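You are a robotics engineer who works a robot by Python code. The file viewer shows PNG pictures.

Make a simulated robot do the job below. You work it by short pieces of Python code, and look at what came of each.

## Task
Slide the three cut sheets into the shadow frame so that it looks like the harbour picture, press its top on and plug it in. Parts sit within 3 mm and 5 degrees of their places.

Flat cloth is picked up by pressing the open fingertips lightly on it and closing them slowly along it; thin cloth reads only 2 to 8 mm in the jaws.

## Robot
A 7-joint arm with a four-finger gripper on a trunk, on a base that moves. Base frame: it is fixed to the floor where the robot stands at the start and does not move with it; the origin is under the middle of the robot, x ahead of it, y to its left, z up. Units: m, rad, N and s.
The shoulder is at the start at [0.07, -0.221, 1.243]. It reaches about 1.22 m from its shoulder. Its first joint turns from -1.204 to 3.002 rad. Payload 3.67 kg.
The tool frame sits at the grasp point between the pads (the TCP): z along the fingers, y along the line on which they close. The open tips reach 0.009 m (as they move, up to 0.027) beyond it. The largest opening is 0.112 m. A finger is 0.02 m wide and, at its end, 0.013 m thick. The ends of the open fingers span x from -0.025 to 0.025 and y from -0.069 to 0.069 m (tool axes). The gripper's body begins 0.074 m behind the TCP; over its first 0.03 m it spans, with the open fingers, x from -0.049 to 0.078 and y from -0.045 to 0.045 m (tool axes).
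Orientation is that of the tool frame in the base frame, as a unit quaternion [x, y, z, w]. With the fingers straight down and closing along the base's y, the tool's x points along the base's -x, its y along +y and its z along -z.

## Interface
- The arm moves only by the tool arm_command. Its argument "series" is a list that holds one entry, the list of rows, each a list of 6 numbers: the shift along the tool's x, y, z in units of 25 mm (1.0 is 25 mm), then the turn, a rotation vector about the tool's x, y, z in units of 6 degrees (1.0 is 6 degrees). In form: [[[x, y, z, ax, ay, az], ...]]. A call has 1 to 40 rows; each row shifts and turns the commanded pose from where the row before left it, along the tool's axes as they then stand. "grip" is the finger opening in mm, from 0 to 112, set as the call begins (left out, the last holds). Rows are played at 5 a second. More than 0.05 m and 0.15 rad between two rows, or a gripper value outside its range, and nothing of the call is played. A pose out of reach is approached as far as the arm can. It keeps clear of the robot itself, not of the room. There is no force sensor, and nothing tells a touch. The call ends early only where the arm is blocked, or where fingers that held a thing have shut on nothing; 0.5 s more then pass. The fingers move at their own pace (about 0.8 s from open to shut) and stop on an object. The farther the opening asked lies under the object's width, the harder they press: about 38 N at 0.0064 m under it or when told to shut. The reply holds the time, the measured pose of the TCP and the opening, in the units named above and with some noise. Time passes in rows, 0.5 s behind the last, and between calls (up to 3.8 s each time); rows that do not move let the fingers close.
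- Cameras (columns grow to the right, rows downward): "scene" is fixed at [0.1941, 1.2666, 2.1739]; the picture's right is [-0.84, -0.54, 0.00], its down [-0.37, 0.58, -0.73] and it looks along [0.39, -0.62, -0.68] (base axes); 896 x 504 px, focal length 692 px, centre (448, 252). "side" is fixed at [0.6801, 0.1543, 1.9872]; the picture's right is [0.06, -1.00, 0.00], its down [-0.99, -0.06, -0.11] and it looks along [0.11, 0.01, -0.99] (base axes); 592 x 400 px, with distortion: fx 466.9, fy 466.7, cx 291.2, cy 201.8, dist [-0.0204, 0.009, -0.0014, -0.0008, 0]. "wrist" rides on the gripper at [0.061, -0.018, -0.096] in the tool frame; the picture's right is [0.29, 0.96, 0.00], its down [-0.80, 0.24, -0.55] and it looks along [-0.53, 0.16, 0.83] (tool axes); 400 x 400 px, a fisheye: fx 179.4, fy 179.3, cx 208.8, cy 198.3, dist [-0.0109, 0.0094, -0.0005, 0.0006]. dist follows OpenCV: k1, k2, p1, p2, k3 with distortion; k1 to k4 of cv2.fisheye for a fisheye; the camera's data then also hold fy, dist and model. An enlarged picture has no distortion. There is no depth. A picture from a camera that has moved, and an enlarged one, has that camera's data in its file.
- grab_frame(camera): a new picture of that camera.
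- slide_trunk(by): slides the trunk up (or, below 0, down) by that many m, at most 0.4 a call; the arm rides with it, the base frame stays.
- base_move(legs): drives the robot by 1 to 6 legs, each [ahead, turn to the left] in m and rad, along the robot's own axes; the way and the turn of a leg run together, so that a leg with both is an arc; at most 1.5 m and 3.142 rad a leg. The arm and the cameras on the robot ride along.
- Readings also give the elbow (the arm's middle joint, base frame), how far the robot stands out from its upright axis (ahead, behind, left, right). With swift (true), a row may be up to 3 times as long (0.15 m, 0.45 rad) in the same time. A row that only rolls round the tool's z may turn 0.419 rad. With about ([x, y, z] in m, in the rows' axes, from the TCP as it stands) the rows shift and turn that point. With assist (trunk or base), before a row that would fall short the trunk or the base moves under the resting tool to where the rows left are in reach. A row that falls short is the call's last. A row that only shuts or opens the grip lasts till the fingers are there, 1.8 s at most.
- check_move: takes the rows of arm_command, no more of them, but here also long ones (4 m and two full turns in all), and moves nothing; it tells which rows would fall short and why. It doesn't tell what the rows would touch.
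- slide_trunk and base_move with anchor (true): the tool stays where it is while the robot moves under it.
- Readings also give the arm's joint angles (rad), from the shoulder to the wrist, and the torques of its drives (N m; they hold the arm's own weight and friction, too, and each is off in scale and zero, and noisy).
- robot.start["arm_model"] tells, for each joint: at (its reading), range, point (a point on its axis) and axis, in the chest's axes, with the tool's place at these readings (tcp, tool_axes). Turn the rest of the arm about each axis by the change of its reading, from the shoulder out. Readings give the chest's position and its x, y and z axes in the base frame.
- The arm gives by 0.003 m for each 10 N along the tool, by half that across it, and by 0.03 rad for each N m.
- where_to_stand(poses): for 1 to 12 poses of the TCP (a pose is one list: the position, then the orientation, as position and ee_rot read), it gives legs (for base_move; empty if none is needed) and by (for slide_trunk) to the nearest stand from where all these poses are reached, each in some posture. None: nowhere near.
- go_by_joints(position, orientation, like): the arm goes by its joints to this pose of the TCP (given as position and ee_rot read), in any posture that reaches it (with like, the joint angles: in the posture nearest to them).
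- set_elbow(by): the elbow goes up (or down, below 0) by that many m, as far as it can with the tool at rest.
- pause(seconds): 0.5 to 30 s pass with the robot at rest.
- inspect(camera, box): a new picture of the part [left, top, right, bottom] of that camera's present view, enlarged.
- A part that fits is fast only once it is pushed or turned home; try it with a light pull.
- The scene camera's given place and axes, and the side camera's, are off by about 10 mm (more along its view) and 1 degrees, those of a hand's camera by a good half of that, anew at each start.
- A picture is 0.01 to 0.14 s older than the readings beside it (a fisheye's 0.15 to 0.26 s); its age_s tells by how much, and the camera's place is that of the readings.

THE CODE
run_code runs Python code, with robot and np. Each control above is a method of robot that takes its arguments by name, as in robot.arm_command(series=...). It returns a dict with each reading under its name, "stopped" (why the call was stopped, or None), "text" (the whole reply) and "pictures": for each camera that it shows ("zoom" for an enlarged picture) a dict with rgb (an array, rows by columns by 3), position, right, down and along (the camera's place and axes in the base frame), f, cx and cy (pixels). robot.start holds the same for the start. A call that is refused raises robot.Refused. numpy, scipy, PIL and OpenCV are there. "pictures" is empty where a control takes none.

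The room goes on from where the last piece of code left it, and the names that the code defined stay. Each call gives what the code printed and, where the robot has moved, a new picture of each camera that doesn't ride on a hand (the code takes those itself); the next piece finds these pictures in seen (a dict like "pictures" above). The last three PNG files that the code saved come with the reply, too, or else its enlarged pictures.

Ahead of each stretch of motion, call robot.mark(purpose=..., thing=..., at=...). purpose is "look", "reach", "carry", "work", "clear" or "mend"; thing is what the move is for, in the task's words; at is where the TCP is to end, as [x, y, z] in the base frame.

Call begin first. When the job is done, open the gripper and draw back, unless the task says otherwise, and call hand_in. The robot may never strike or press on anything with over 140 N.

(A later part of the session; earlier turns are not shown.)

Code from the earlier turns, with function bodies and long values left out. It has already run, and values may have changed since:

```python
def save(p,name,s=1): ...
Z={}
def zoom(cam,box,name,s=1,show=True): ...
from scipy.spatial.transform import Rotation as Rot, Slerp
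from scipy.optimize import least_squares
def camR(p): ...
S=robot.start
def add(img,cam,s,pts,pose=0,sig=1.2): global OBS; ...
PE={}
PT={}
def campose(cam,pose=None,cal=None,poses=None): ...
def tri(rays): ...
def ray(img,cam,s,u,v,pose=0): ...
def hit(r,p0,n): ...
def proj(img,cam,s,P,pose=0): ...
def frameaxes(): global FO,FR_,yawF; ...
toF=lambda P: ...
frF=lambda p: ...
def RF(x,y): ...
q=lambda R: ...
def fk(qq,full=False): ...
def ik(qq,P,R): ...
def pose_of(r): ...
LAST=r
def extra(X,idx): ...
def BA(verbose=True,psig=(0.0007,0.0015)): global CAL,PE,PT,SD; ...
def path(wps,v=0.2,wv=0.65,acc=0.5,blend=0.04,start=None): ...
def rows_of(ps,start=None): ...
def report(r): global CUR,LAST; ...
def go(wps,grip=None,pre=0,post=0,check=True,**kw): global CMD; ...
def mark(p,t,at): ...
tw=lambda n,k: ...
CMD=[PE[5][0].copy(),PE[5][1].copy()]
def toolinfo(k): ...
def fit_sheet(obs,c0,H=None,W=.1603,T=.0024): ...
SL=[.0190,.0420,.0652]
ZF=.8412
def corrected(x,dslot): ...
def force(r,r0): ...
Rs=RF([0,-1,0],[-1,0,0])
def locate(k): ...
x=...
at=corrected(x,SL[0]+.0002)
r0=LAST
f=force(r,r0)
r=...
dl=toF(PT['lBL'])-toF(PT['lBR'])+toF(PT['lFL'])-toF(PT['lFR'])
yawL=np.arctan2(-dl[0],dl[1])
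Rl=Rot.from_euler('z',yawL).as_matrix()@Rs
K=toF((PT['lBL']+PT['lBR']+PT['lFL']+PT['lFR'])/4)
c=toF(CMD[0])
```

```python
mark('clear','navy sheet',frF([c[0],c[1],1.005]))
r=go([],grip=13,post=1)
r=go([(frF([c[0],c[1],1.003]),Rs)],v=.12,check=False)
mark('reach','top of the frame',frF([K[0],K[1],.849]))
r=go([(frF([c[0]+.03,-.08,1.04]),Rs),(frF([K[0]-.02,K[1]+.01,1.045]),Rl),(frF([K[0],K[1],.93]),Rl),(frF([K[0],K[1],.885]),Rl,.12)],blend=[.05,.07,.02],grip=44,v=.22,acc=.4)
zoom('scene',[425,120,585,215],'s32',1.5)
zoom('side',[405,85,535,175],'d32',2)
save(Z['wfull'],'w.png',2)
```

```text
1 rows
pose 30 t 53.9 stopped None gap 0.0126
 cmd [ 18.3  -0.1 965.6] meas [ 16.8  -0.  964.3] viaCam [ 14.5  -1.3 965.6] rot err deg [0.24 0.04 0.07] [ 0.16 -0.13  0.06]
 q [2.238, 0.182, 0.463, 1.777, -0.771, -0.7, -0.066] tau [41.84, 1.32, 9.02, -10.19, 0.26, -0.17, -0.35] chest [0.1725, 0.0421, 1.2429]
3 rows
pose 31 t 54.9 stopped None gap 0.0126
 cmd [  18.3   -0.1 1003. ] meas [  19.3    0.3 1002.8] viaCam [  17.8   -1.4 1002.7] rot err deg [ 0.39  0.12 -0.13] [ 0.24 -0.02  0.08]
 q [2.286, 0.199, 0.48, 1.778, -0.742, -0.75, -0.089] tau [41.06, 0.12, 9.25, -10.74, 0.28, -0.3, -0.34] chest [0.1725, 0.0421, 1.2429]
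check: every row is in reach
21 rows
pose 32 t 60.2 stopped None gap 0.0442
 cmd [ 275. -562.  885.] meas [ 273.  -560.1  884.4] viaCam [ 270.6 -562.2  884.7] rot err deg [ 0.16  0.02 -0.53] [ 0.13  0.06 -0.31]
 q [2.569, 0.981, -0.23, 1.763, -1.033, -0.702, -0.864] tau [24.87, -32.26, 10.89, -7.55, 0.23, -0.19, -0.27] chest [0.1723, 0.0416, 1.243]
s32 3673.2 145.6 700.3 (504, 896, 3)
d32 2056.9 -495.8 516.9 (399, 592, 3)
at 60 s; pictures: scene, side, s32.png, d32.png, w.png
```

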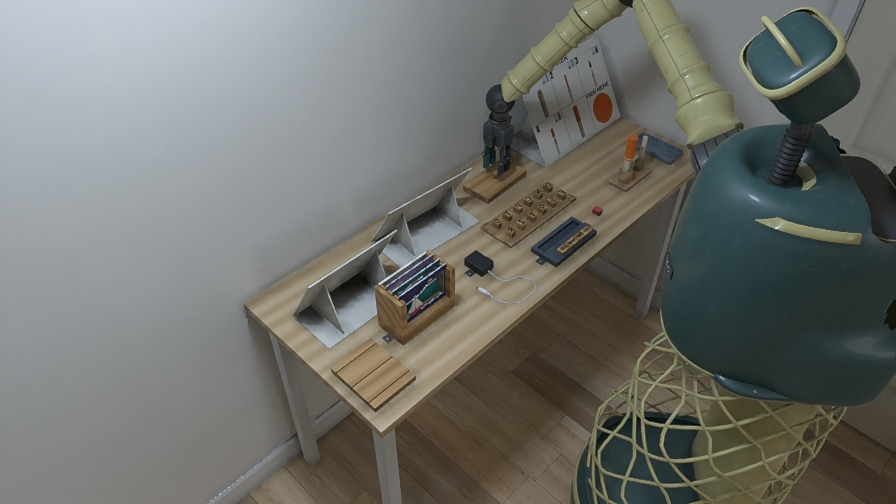

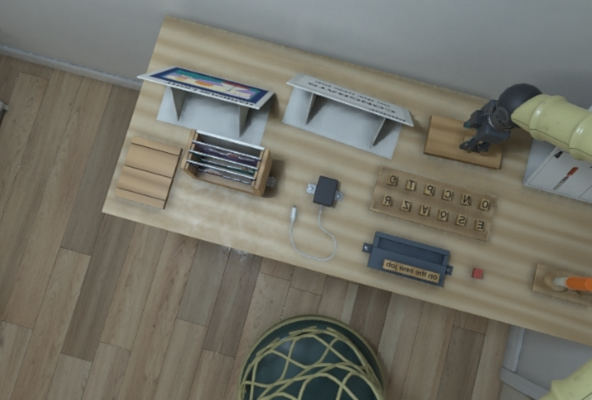

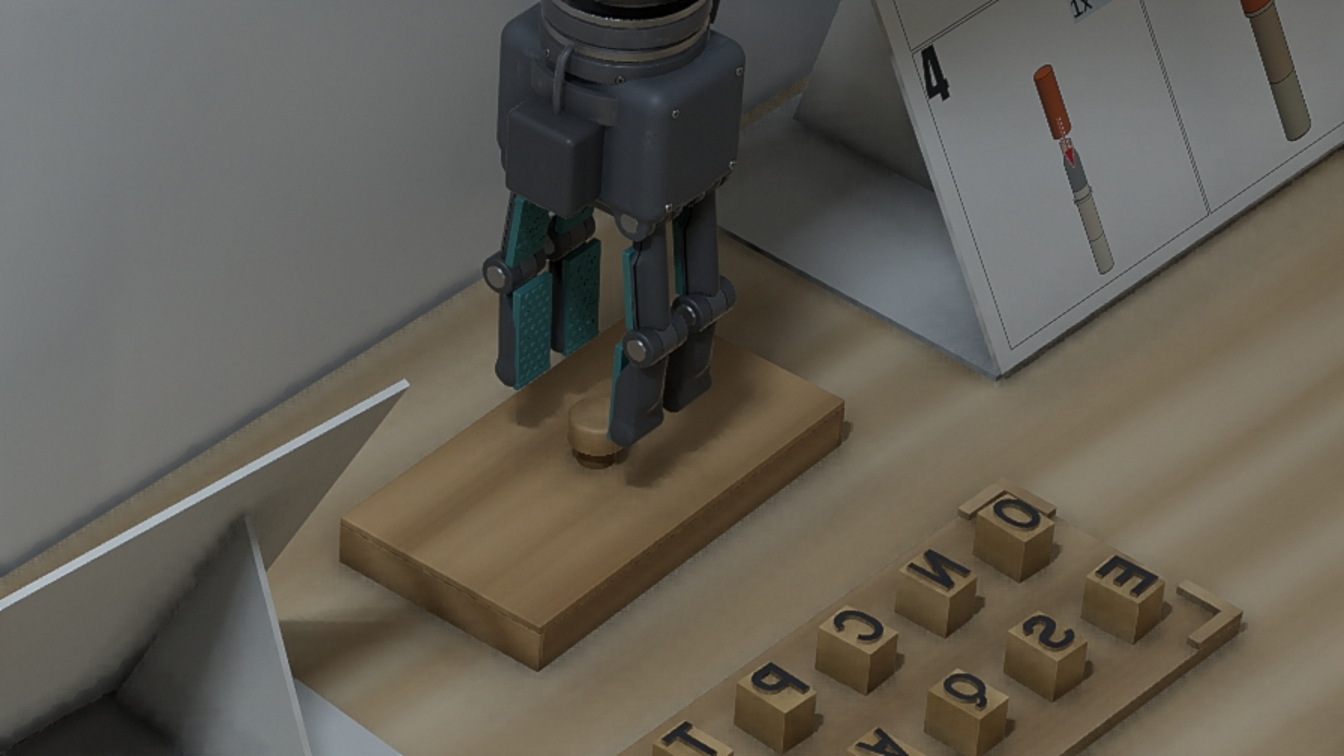

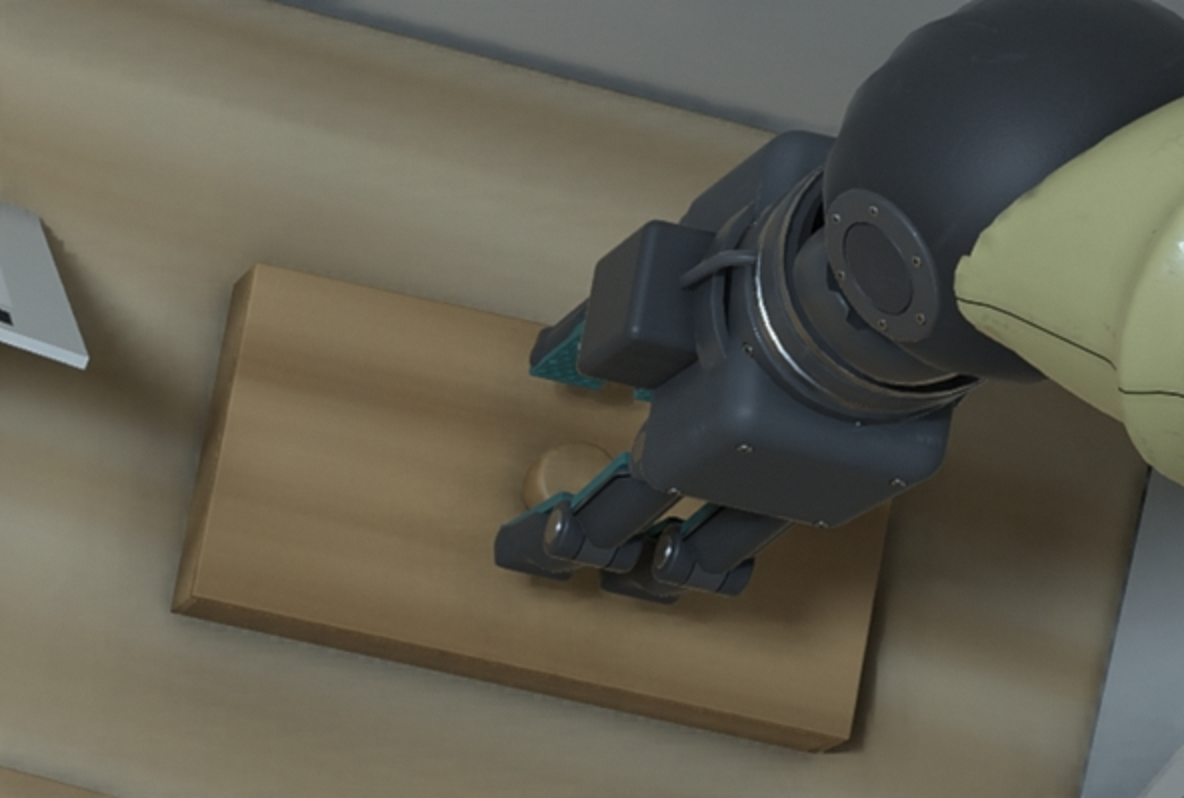

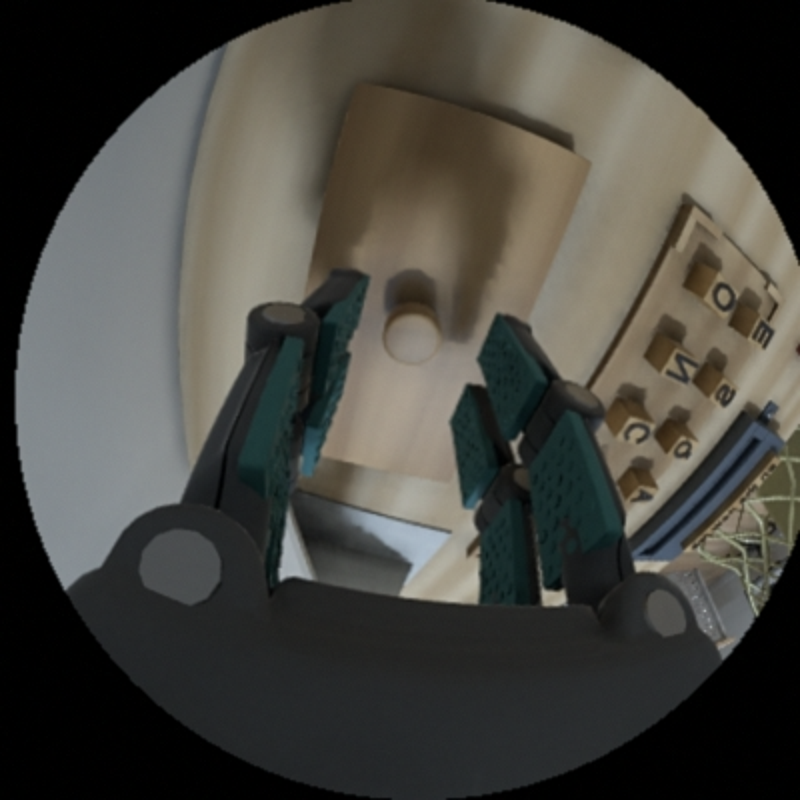

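```python
zoom('wrist',[145,30,315,200],'w32',3)
zoom('scene',[340,243,500,345],'s32f',1.5)
zoom('side',[175,122,290,200],'d32f',2)
```

```text
w32 234.2 139.9 397.3 (400, 400, 3)
s32f 3421.1 586.4 44.5 (504, 896, 3)
d32f 2384.8 595.8 407.8 (399, 592, 3)
at 60 s; pictures: w32.png, s32f.png, d32f.png
```

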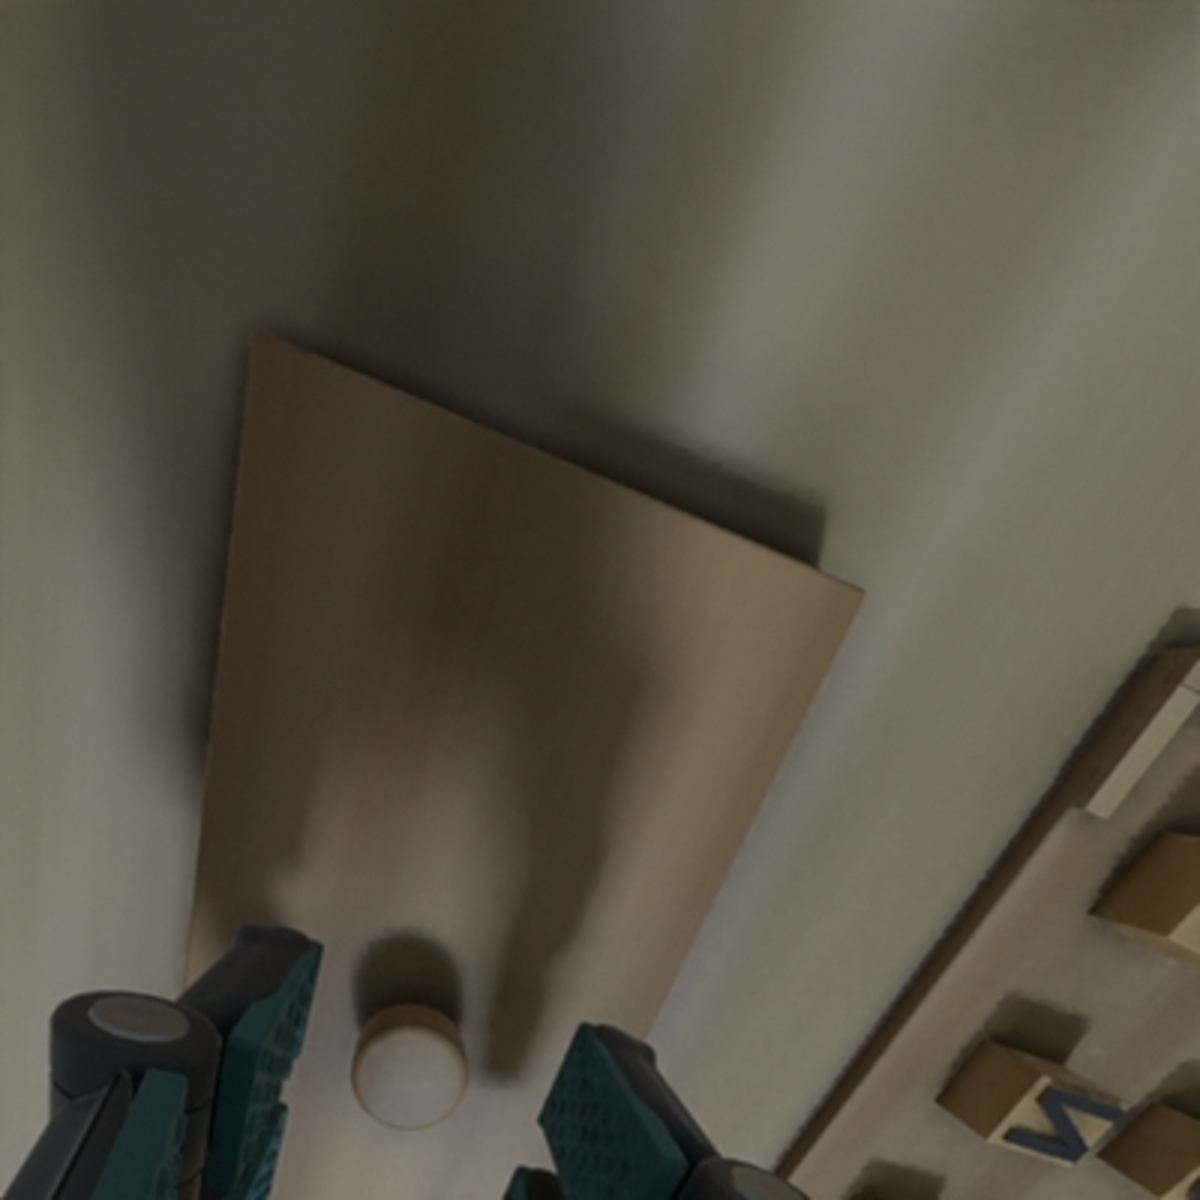

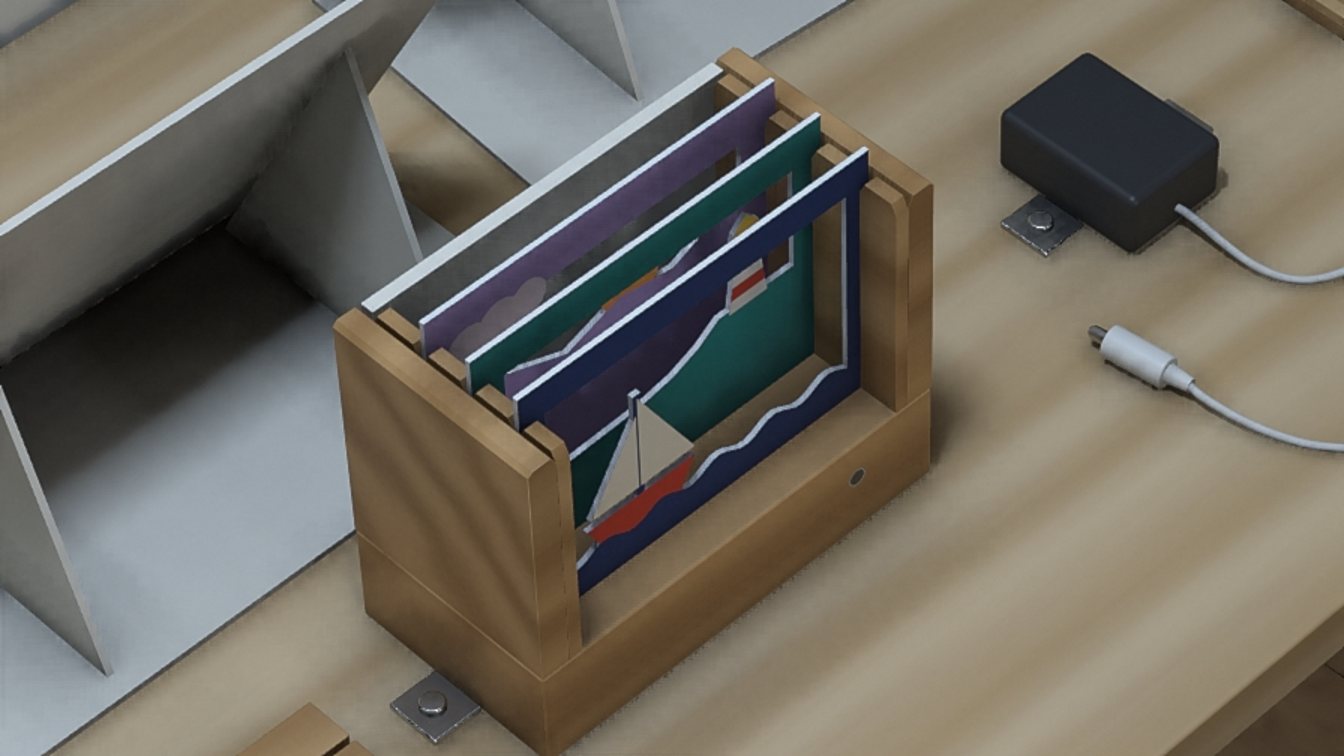

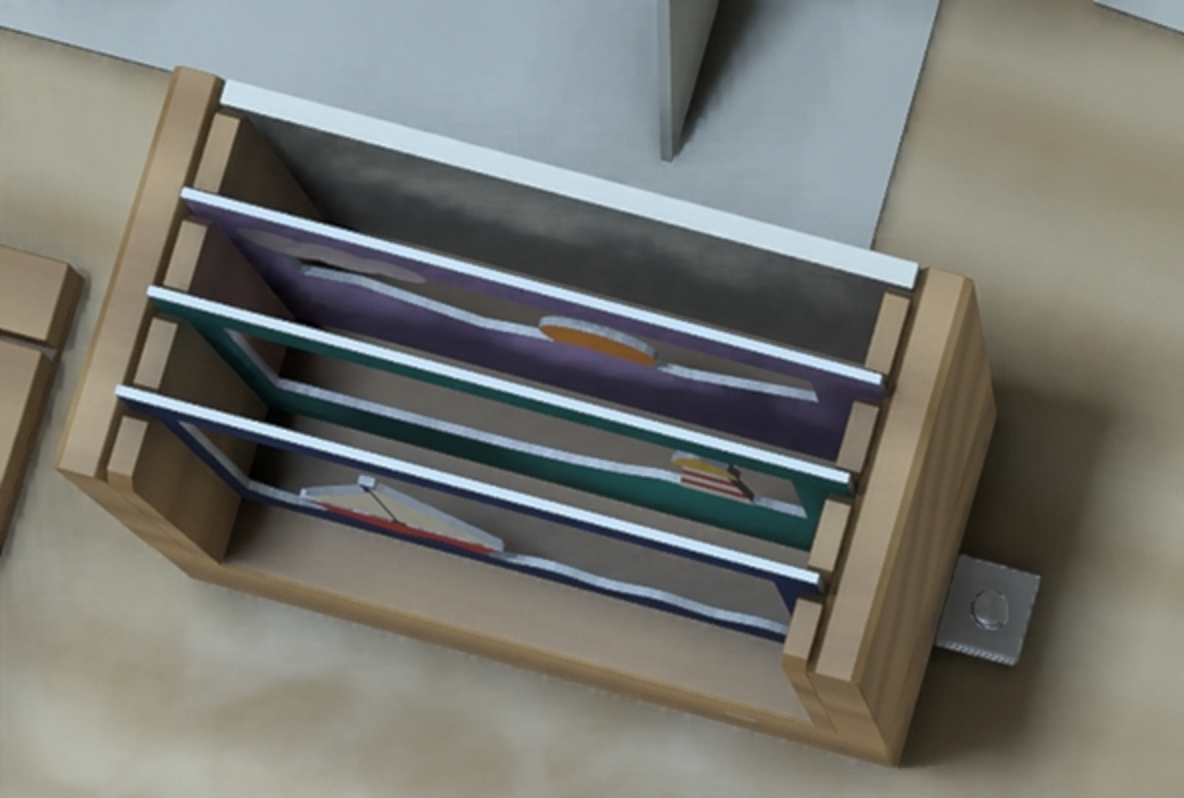

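```python
add('w32','wrist',3,{'lBR':(252,330,2),'lFR':(866,592),'knob':(411,1079,3)},pose=32,sig=1.5)
add('s32','scene',1.5,{'Ts+a':(675.5,114),'Ts+b':(739.5,72),'Ts+c':(669.5,208),'Ts+d':(733,165)},pose=32)
add('d32','side',2,{'Ts+a':(745,450),'Ts+b':(898,484),'Ts+c':(675,492),'Ts+d':(822,525)},pose=32,sig=1.8)
cw=CMD[0].copy()
BA(['Ts+a','Ts+c','lBL','lBR','lFL','lFR','lFLb','knob','pBL','pBR','wRF','wLF','wLB','wRB','bFL','sFL','sock'])
toolinfo(32)
for n,a,b in [('uL',(422,320),(183,192)),('uR',(772,79),(881,380)),('tL',(468,359),(150,290)),('tR',(818,114),(850,478)),('nL',(516,398),(118,390)),('nR',(865,148),(819,579))]:
    print(n,toF(tri([ray('s32f','scene',1.5,*a),ray('d32f','side',2,*b)]))*1000)
K=toF((PT['lBL']+PT['lBR']+PT['lFL']+PT['lFR'])/4);print('K',K)
dl=toF(PT['lBL'])-toF(PT['lBR'])+toF(PT['lFL'])-toF(PT['lFR']);yawL=np.arctan2(-dl[0],dl[1]);print(np.degrees(yawL),np.linalg.norm(dl)/2,np.linalg.norm(PT['lBL']-PT['lFL']))
```

```text
rms 0.5675324517677636 n 211
side [ 0.0021  0.0003 -0.0014  0.0052  0.0032  0.0036] [0.0009 0.0009 0.0009 0.0009 0.0008 0.0008]
scene [ 0.0002  0.0004 -0.0062 -0.0168  0.0026  0.0026] [0.0012 0.0013 0.0016 0.0008 0.0007 0.0008]
wrist [ 0.0036 -0.0002  0.0087  0.0045 -0.004  -0.0029] [0.0002 0.0002 0.0003 0.001  0.0011 0.0011]
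pose 0 [ 0.0004  0.0009 -0.0001  0.0004  0.0001 -0.0002]
pose 1 [ 0.001   0.0001 -0.0005  0.0007  0.0005  0.0001]
pose 2 [-0.0009 -0.0002  0.     -0.0012  0.0001  0.0003]
pose 4 [ 0.0001 -0.      0.0011  0.0016  0.0006  0.0006]
pose 5 [-0.0018 -0.0001  0.0003 -0.0018  0.0006 -0.0009]
pose 9 [ 0.0001 -0.0004 -0.0002 -0.0005  0.0031 -0.0009]
pose 14 [-0.0014  0.     -0.0003  0.0007 -0.001  -0.    ]
pose 18 [ 0.0005 -0.0006 -0.0001 -0.0007 -0.0027  0.0006]
pose 23 [ 0.0009  0.0007 -0.0004  0.0003  0.0004 -0.0004]
pose 27 [ 0.0009  0.0002  0.001   0.0007 -0.002   0.0013]
pose 32 [-0.0004 -0.0004 -0.0005 -0.0001  0.0008  0.0002]
  outlier w1a scrL [-2.9026 -0.9452]
yaw -12.22139774510418 [0.848  0.3212 0.    ]
Ts+a [ -19.0121   40.7668 -128.6951] [0.1 0.3 0.5]
Ts+c [-19.007   40.7772 -86.5822] [0.1 0.3 0.5]
lBL [ 320.2063 -461.1048  820.6534] [0.6 0.6 0.7]
lBR [ 329.1889 -653.8395  820.6586] [0.7 0.7 0.7]
lFL [ 218.7775 -465.6227  820.6579] [0.6 0.6 0.7]
lFR [ 227.4824 -658.2501  820.6791] [0.7 0.7 0.7]
lFLb [ 218.5673 -465.1931  799.3792] [0.7 0.7 0.6]
knob [ 273.8597 -559.951   841.894 ] [0.7 0.7 0.9]
pBL [ 94.3885  80.7056 946.3851] [0.4 0.4 0.5]
pBR [ 94.5056 -80.3227 946.3552] [0.3 0.3 0.5]
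wRF [  0.1031 -92.7043 944.8697] [0.3 0.3 0.5]
wLF [ -0.1031  92.7043 944.8943] [0.3 0.3 0.5]
wLB [ 94.699   92.7149 944.9218] [0.4 0.4 0.5]
wRB [ 94.4071 -92.7571 944.9052] [0.4 0.3 0.5]
bFL [ -0.053   92.643  799.3646] [0.4 0.3 0.6]
sFL [ -0.0962  92.7406 842.3207] [0.3 0.3 0.6]
sock [ -0.8177 -54.8117 826.5662] [0.5 0.5 0.7]
tool 32 [ 273.3782 -560.6397  883.9006] [0.1462 0.0585 2.0907] cmd [ 275.6214 -562.0341  885.    ]
uL [ 64.7703  79.1333 959.3999]
uR [ 64.7605 -80.5845 958.0986]
tL [ 41.7605  79.9399 958.8781]
tR [ 41.9333 -79.8896 957.6176]
nL [ 18.4696  80.3728 958.5283]
nR [ 18.6702 -79.3169 957.9526]
K [ 0.2739 -0.5597  0.8207]
2.6279422786598556 0.19288386755940276 0.10152937186463488
at 60 s; pictures: none, as the robot has not moved
```

```python
Rs=RF([0,-1,0],[-1,0,0])
c=toF(CMD[0])+[.0005,.0008,-.0345];Rl=Rot.from_euler('z',np.radians(.4)).as_matrix()@CMD[1]
r=go([(frF(c),Rl)],v=.06,acc=.25,check=False);r0=r
r=go([],grip=0,post=3);print(force(r,r0))
zoom('scene',[425,130,575,215],'s34',1.5)
zoom('wrist',[145,30,315,200],'w34',3)
```

```text
5 rows
pose 33 t 61.6 stopped None gap 0.0442
 cmd [ 276.1 -561.2  850.5] meas [ 273.5 -561.8  850.5] viaCam [ 272.5 -563.9  850.5] rot err deg [ 0.21  0.27 -0.28] [ 0.12  0.16 -0.2 ]
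 q [2.478, 0.991, -0.192, 1.74, -1.045, -0.656, -0.866] tau [25.46, -29.39, 10.4, -7.01, 0.21, -0.13, -0.3] chest [0.172, 0.0416, 1.2431]
3 rows
pose 34 t 62.8 stopped None gap 0.0229
 cmd [ 276.1 -561.2  850.5] meas [ 273.6 -561.5  851.3] viaCam [ 272.5 -563.1  850.3] rot err deg [ 0.14  0.18 -0.28] [ 0.06 -0.01 -0.18]
 q [2.478, 0.988, -0.194, 1.74, -1.045, -0.654, -0.864] tau [25.05, -29.0, 9.43, -7.18, -0.04, 0.24, -0.21] chest [0.1718, 0.0418, 1.243]
[ 0.4761 -0.9508 -0.9367]
s34 4105.3 139.7 723.4 (504, 896, 3)
w34 234.2 139.9 397.3 (400, 400, 3)
at 63 s; pictures: scene, side, s34.png, w34.png
```

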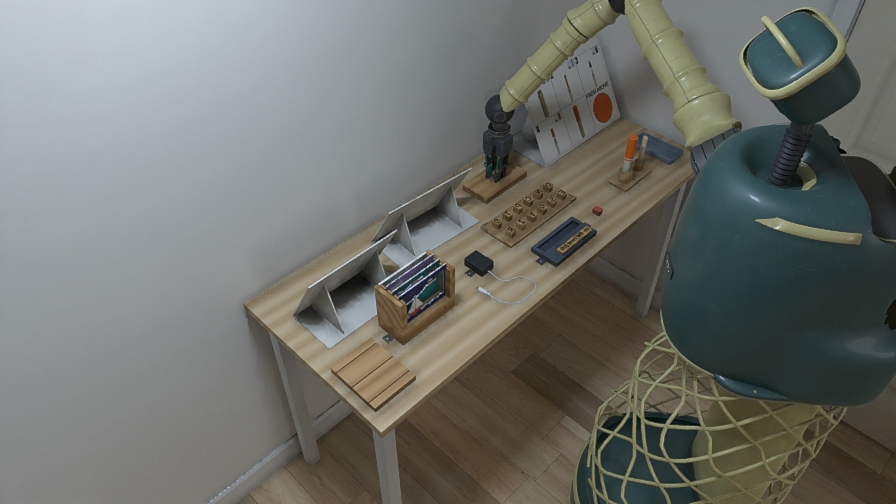

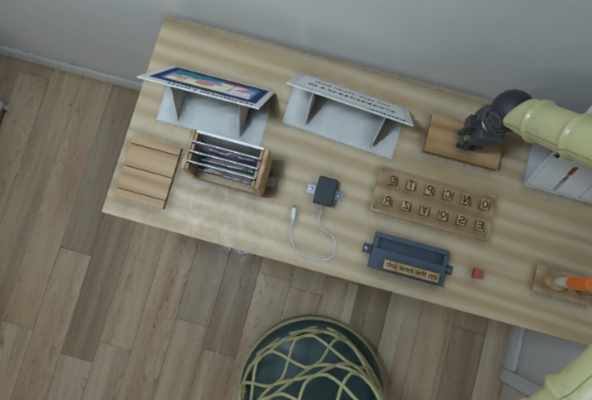

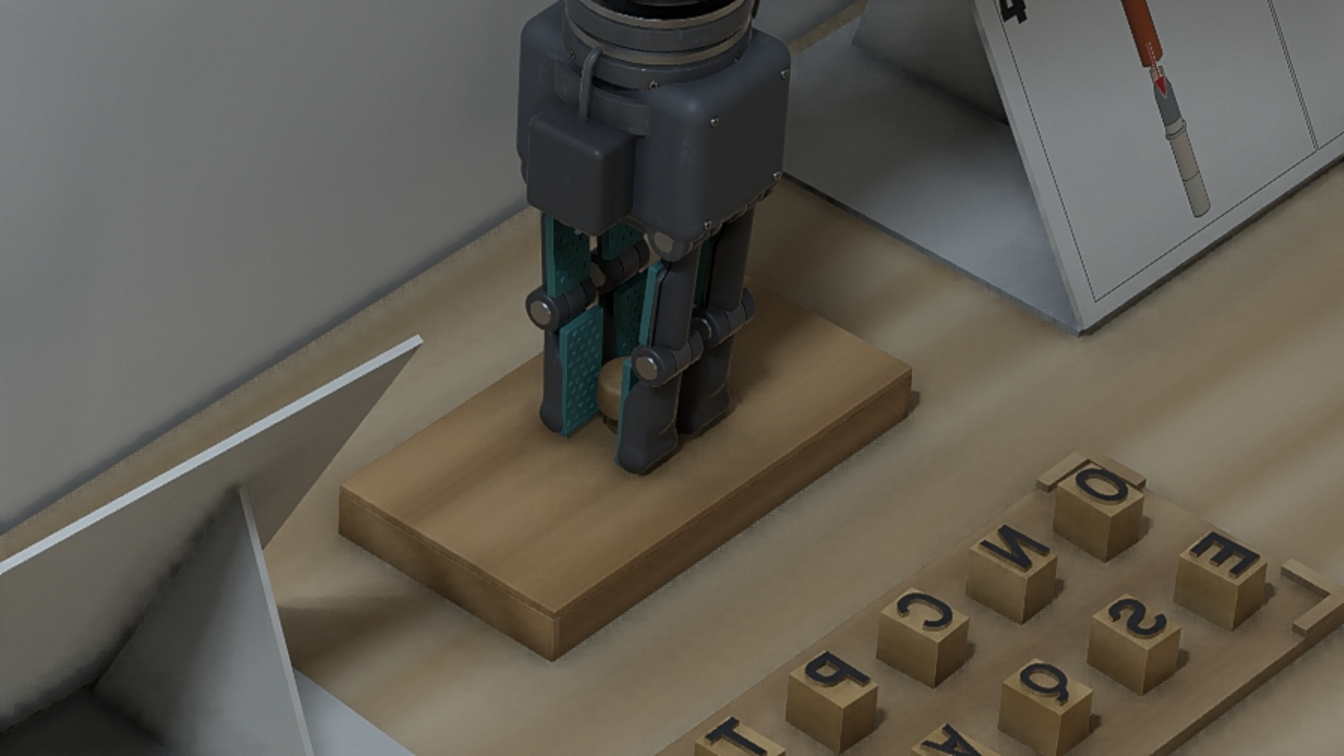

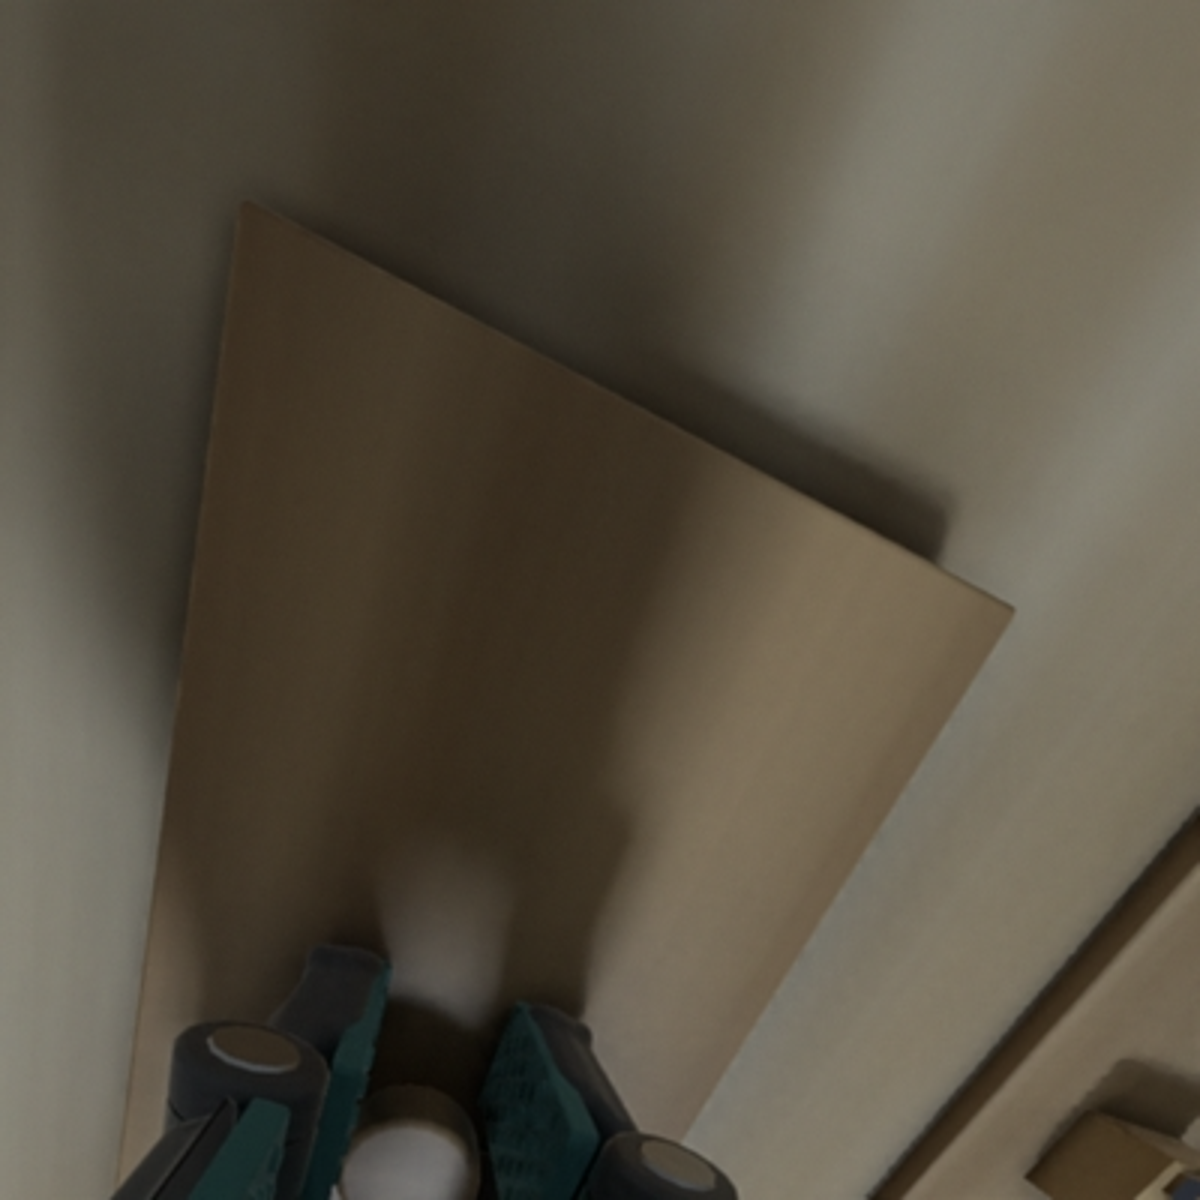

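```python
mark('carry','top of the frame',frF([.0473,0,.99]))
c=toF(CMD[0])
r=go([(frF(c+[0,0,.015]),Rl)],v=.04,acc=.2,check=False);print(force(r,r0))
zoom('scene',[425,130,575,215],'s35',1.5)
zoom('wrist',[145,30,315,200],'w35',3)
zoom('side',[405,85,535,175],'d35',2)
```

```text
3 rows
pose 35 t 64.5 stopped None gap 0.0229
 cmd [ 276.1 -561.2  865.5] meas [ 274.  -560.7  863.6] viaCam [ 273.1 -562.9  864.1] rot err deg [ 0.14  0.18 -0.28] [ 0.09  0.06 -0.28]
 q [2.513, 0.99, -0.204, 1.749, -1.047, -0.679, -0.862] tau [25.92, -30.67, 10.83, -7.34, 0.14, -0.11, -0.24] chest [0.1722, 0.0416, 1.2434]
[-0.0015 -0.1381  1.8431]
s35 4105.3 139.7 723.4 (504, 896, 3)
w35 234.2 139.9 397.3 (400, 400, 3)
d35 2056.9 -495.8 516.9 (399, 592, 3)
at 65 s; pictures: scene, side, s35.png, w35.png, d35.png
```

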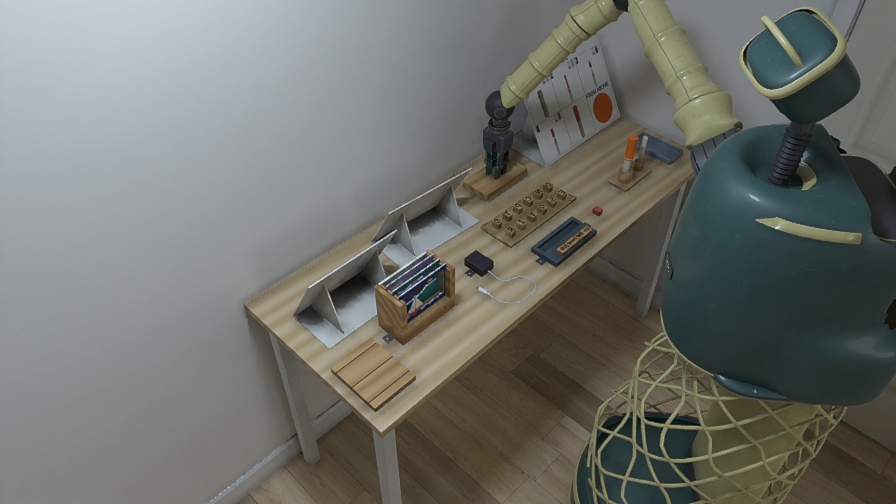

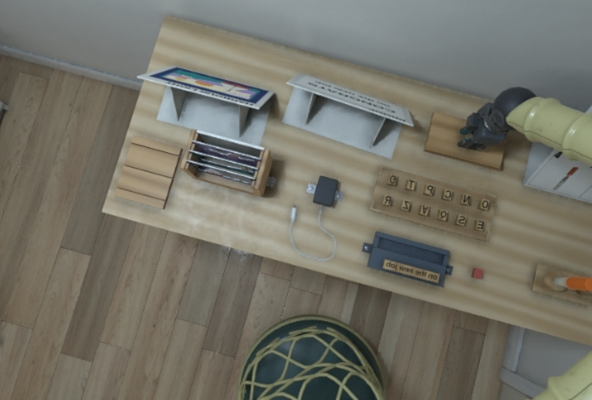

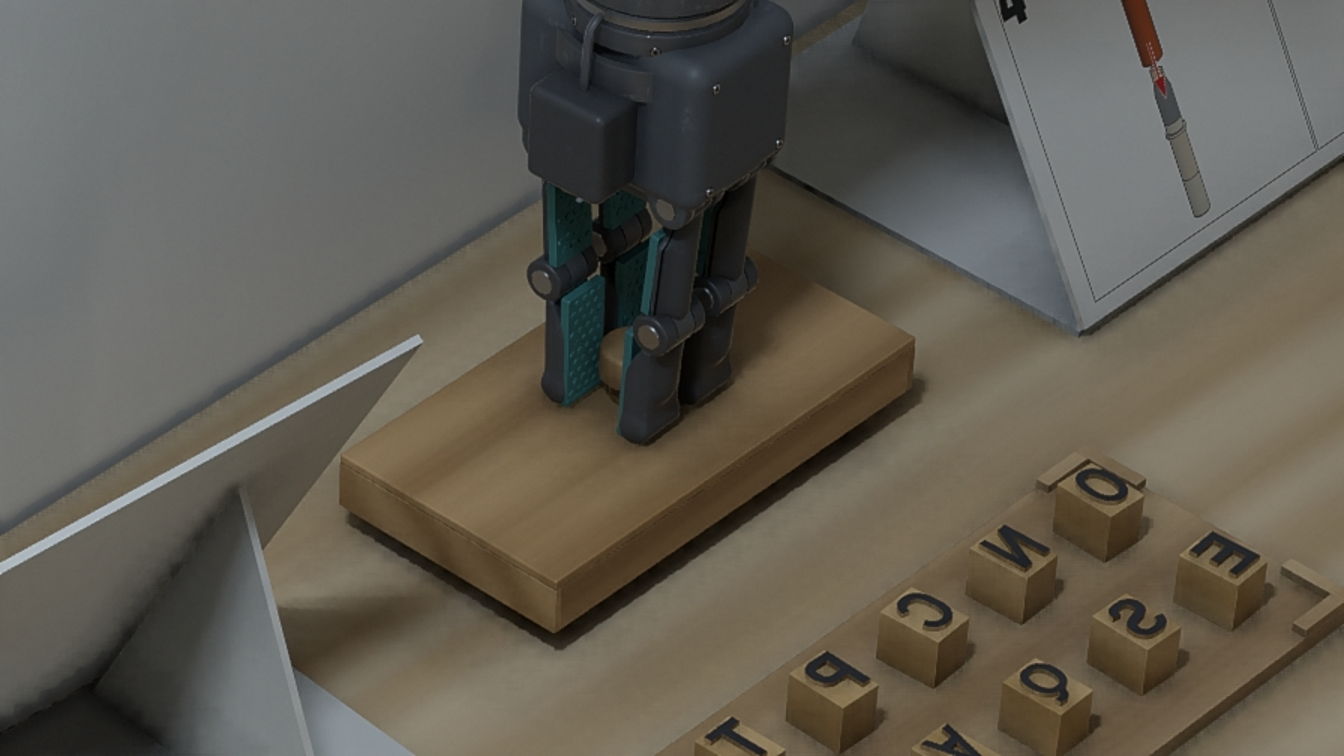

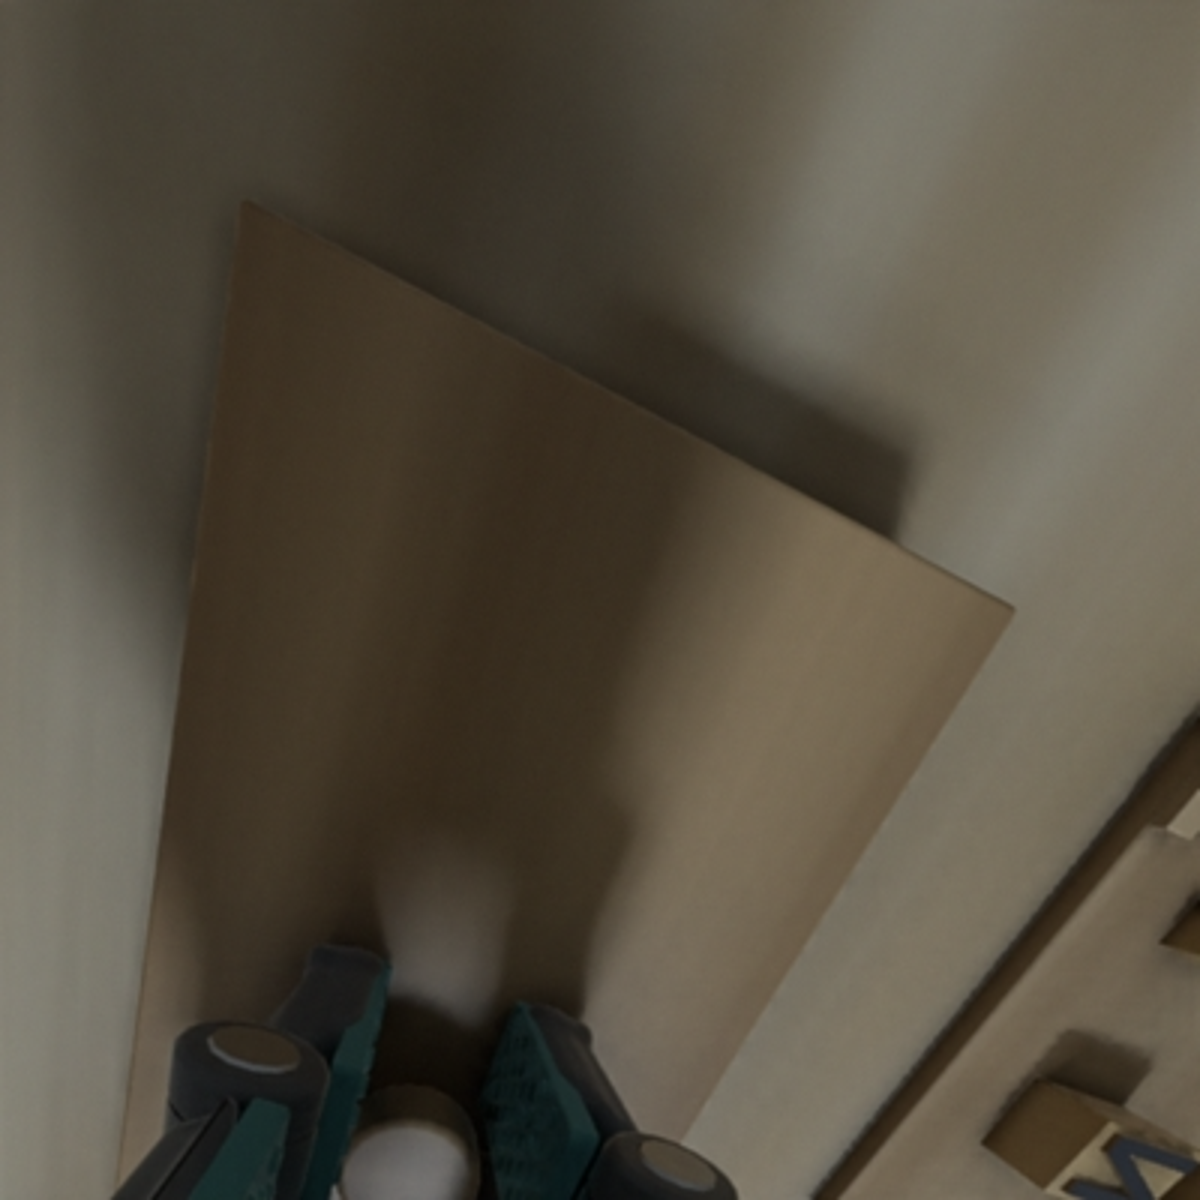

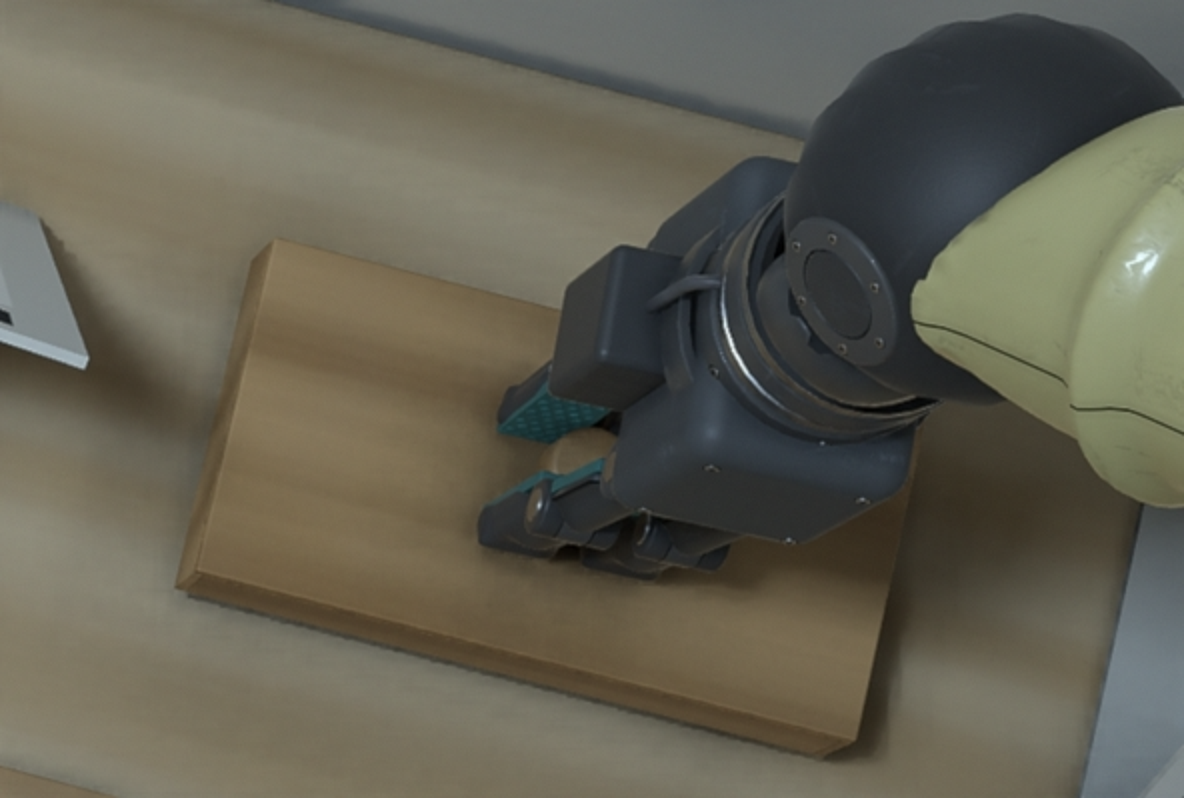

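```python
add('s35','scene',1.5,{'Ts+a':(716.5,89.5),'Ts+b':(788,41),'Ts+c':(709.5,193),'Ts+d':(780.5,144)},pose=35)
add('d35','side',2,{'Ts+a':(712,468),'Ts+b':(863,502),'Ts+d':(789,542)},pose=35,sig=1.8)
locate(35)
def fit_lid(obs,c0,L=.1929,D=.1016,H=.0210):
    def corner(n): return np.array([D/2 if n[0]=='B' else -D/2,L/2 if n[1]=='L' else -L/2,0 if n[-1]=='b' else H])
    def pts(x,n): return x[:3]+Rot.from_rotvec(x[3:6]).apply(corner(n))
    def res(x):
        e=[]
        for img,cam,s,k,d in obs:
            for n,uv in d.items(): e.append((proj(img,cam,s,frF(pts(x,n)),k)[0]-uv)/(1.2 if cam!='wrist' else 3))
        return np.concatenate(e)
    s=least_squares(res,np.r_[c0,0,0,0],x_scale=.001);x=s.x
    print('res',s.fun.round(1));print('bottom centre',(x[:3]*1000).round(2),'rot(d,w,z) deg',np.degrees(x[3:6]).round(2))
    return x
x=fit_lid([('s35','scene',1.5,35,{'BL':(341,456),'FL':(558,583),'FR':(915,338),'FLb':(556,634)}),('d35','side',2,35,{'BL':(274,238),'FL':(196,570),'FR':(857,740),'FLb':(174,588)}),('w35','wrist',3,35,{'BR':(240,197),'FR':(1017,608)})],[.274,-.56,.813])
Rc=Rot.from_rotvec(x[3:6]).inv().as_matrix()
off=Rc@(toF(PE[35][0])-x[:3]);Rt=FR_@Rc@FR_.T@PE[35][1];print(off,np.degrees(FR_.T@Rot.from_matrix(Rt@Rs.T).as_rotvec()))
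tgt=np.array([.0473,0,.960])+off
assert abs(off[2]-.05)<.006 and np.abs(off[:2]).max()<.004
r=go([(frF([.20,-.555,1.055]),Rl),(frF([tgt[0],tgt[1],1.055]),Rt),(frF(tgt),Rt,.08)],blend=[.06,.03],v=.2,acc=.35,post=1)
zoom('scene',[340,235,500,337],'s36',1.5)
zoom('wrist',[135,20,325,210],'w36',3)
zoom('side',[170,115,290,200],'d36',2)
```

```text
res [-0.1  0.1 -0.4 -0.1 -0.  -0.2  0.4 -0.3 -0.4 -0.3  0.4  0.1 -0.8  0.2  0.   0.6 -0.  -0.2  0.   0. ]
tool 35 [ 273.8501 -560.6837  863.2045] [0.1383 0.1759 2.7141] cmd [ 276.1214 -561.2341  865.5   ]
res [-0.1  0.2 -0.9  1.  -0.3  0.1 -1.2 -2.2 -0.7  0.7 -0.1  1.3 -1.4 -0.5  0.9 -0.   0.4 -0.4  0.4 -0.7]
bottom centre [ 273.38 -557.91  812.95] rot(d,w,z) deg [-0.04 -0.    0.52]
[ 0.0004 -0.0028  0.0503] [0.1804 0.1783 2.1941]
check: every row is in reach
25 rows
pose 36 t 69.9 stopped None gap 0.0229
 cmd [  47.7   -2.8 1010.3] meas [  45.9   -2.4 1011.9] viaCam [  45.4   -5.  1012.1] rot err deg [ 0.21 -0.05  0.05] [ 0.11 -0.22  0.11]
 q [2.349, 0.066, 0.302, 1.738, -0.412, -0.681, -0.417] tau [42.31, 2.77, 4.86, -12.15, 0.18, -0.14, -0.27] chest [0.1732, 0.0428, 1.2444]
s36 3421.1 586.4 84.0 (504, 896, 3)
w36 140.2 99.1 300.5 (400, 400, 3)
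d36 2189.4 583.0 407.1 (399, 592, 3)
at 70 s; pictures: scene, side, s36.png, w36.png, d36.png
```

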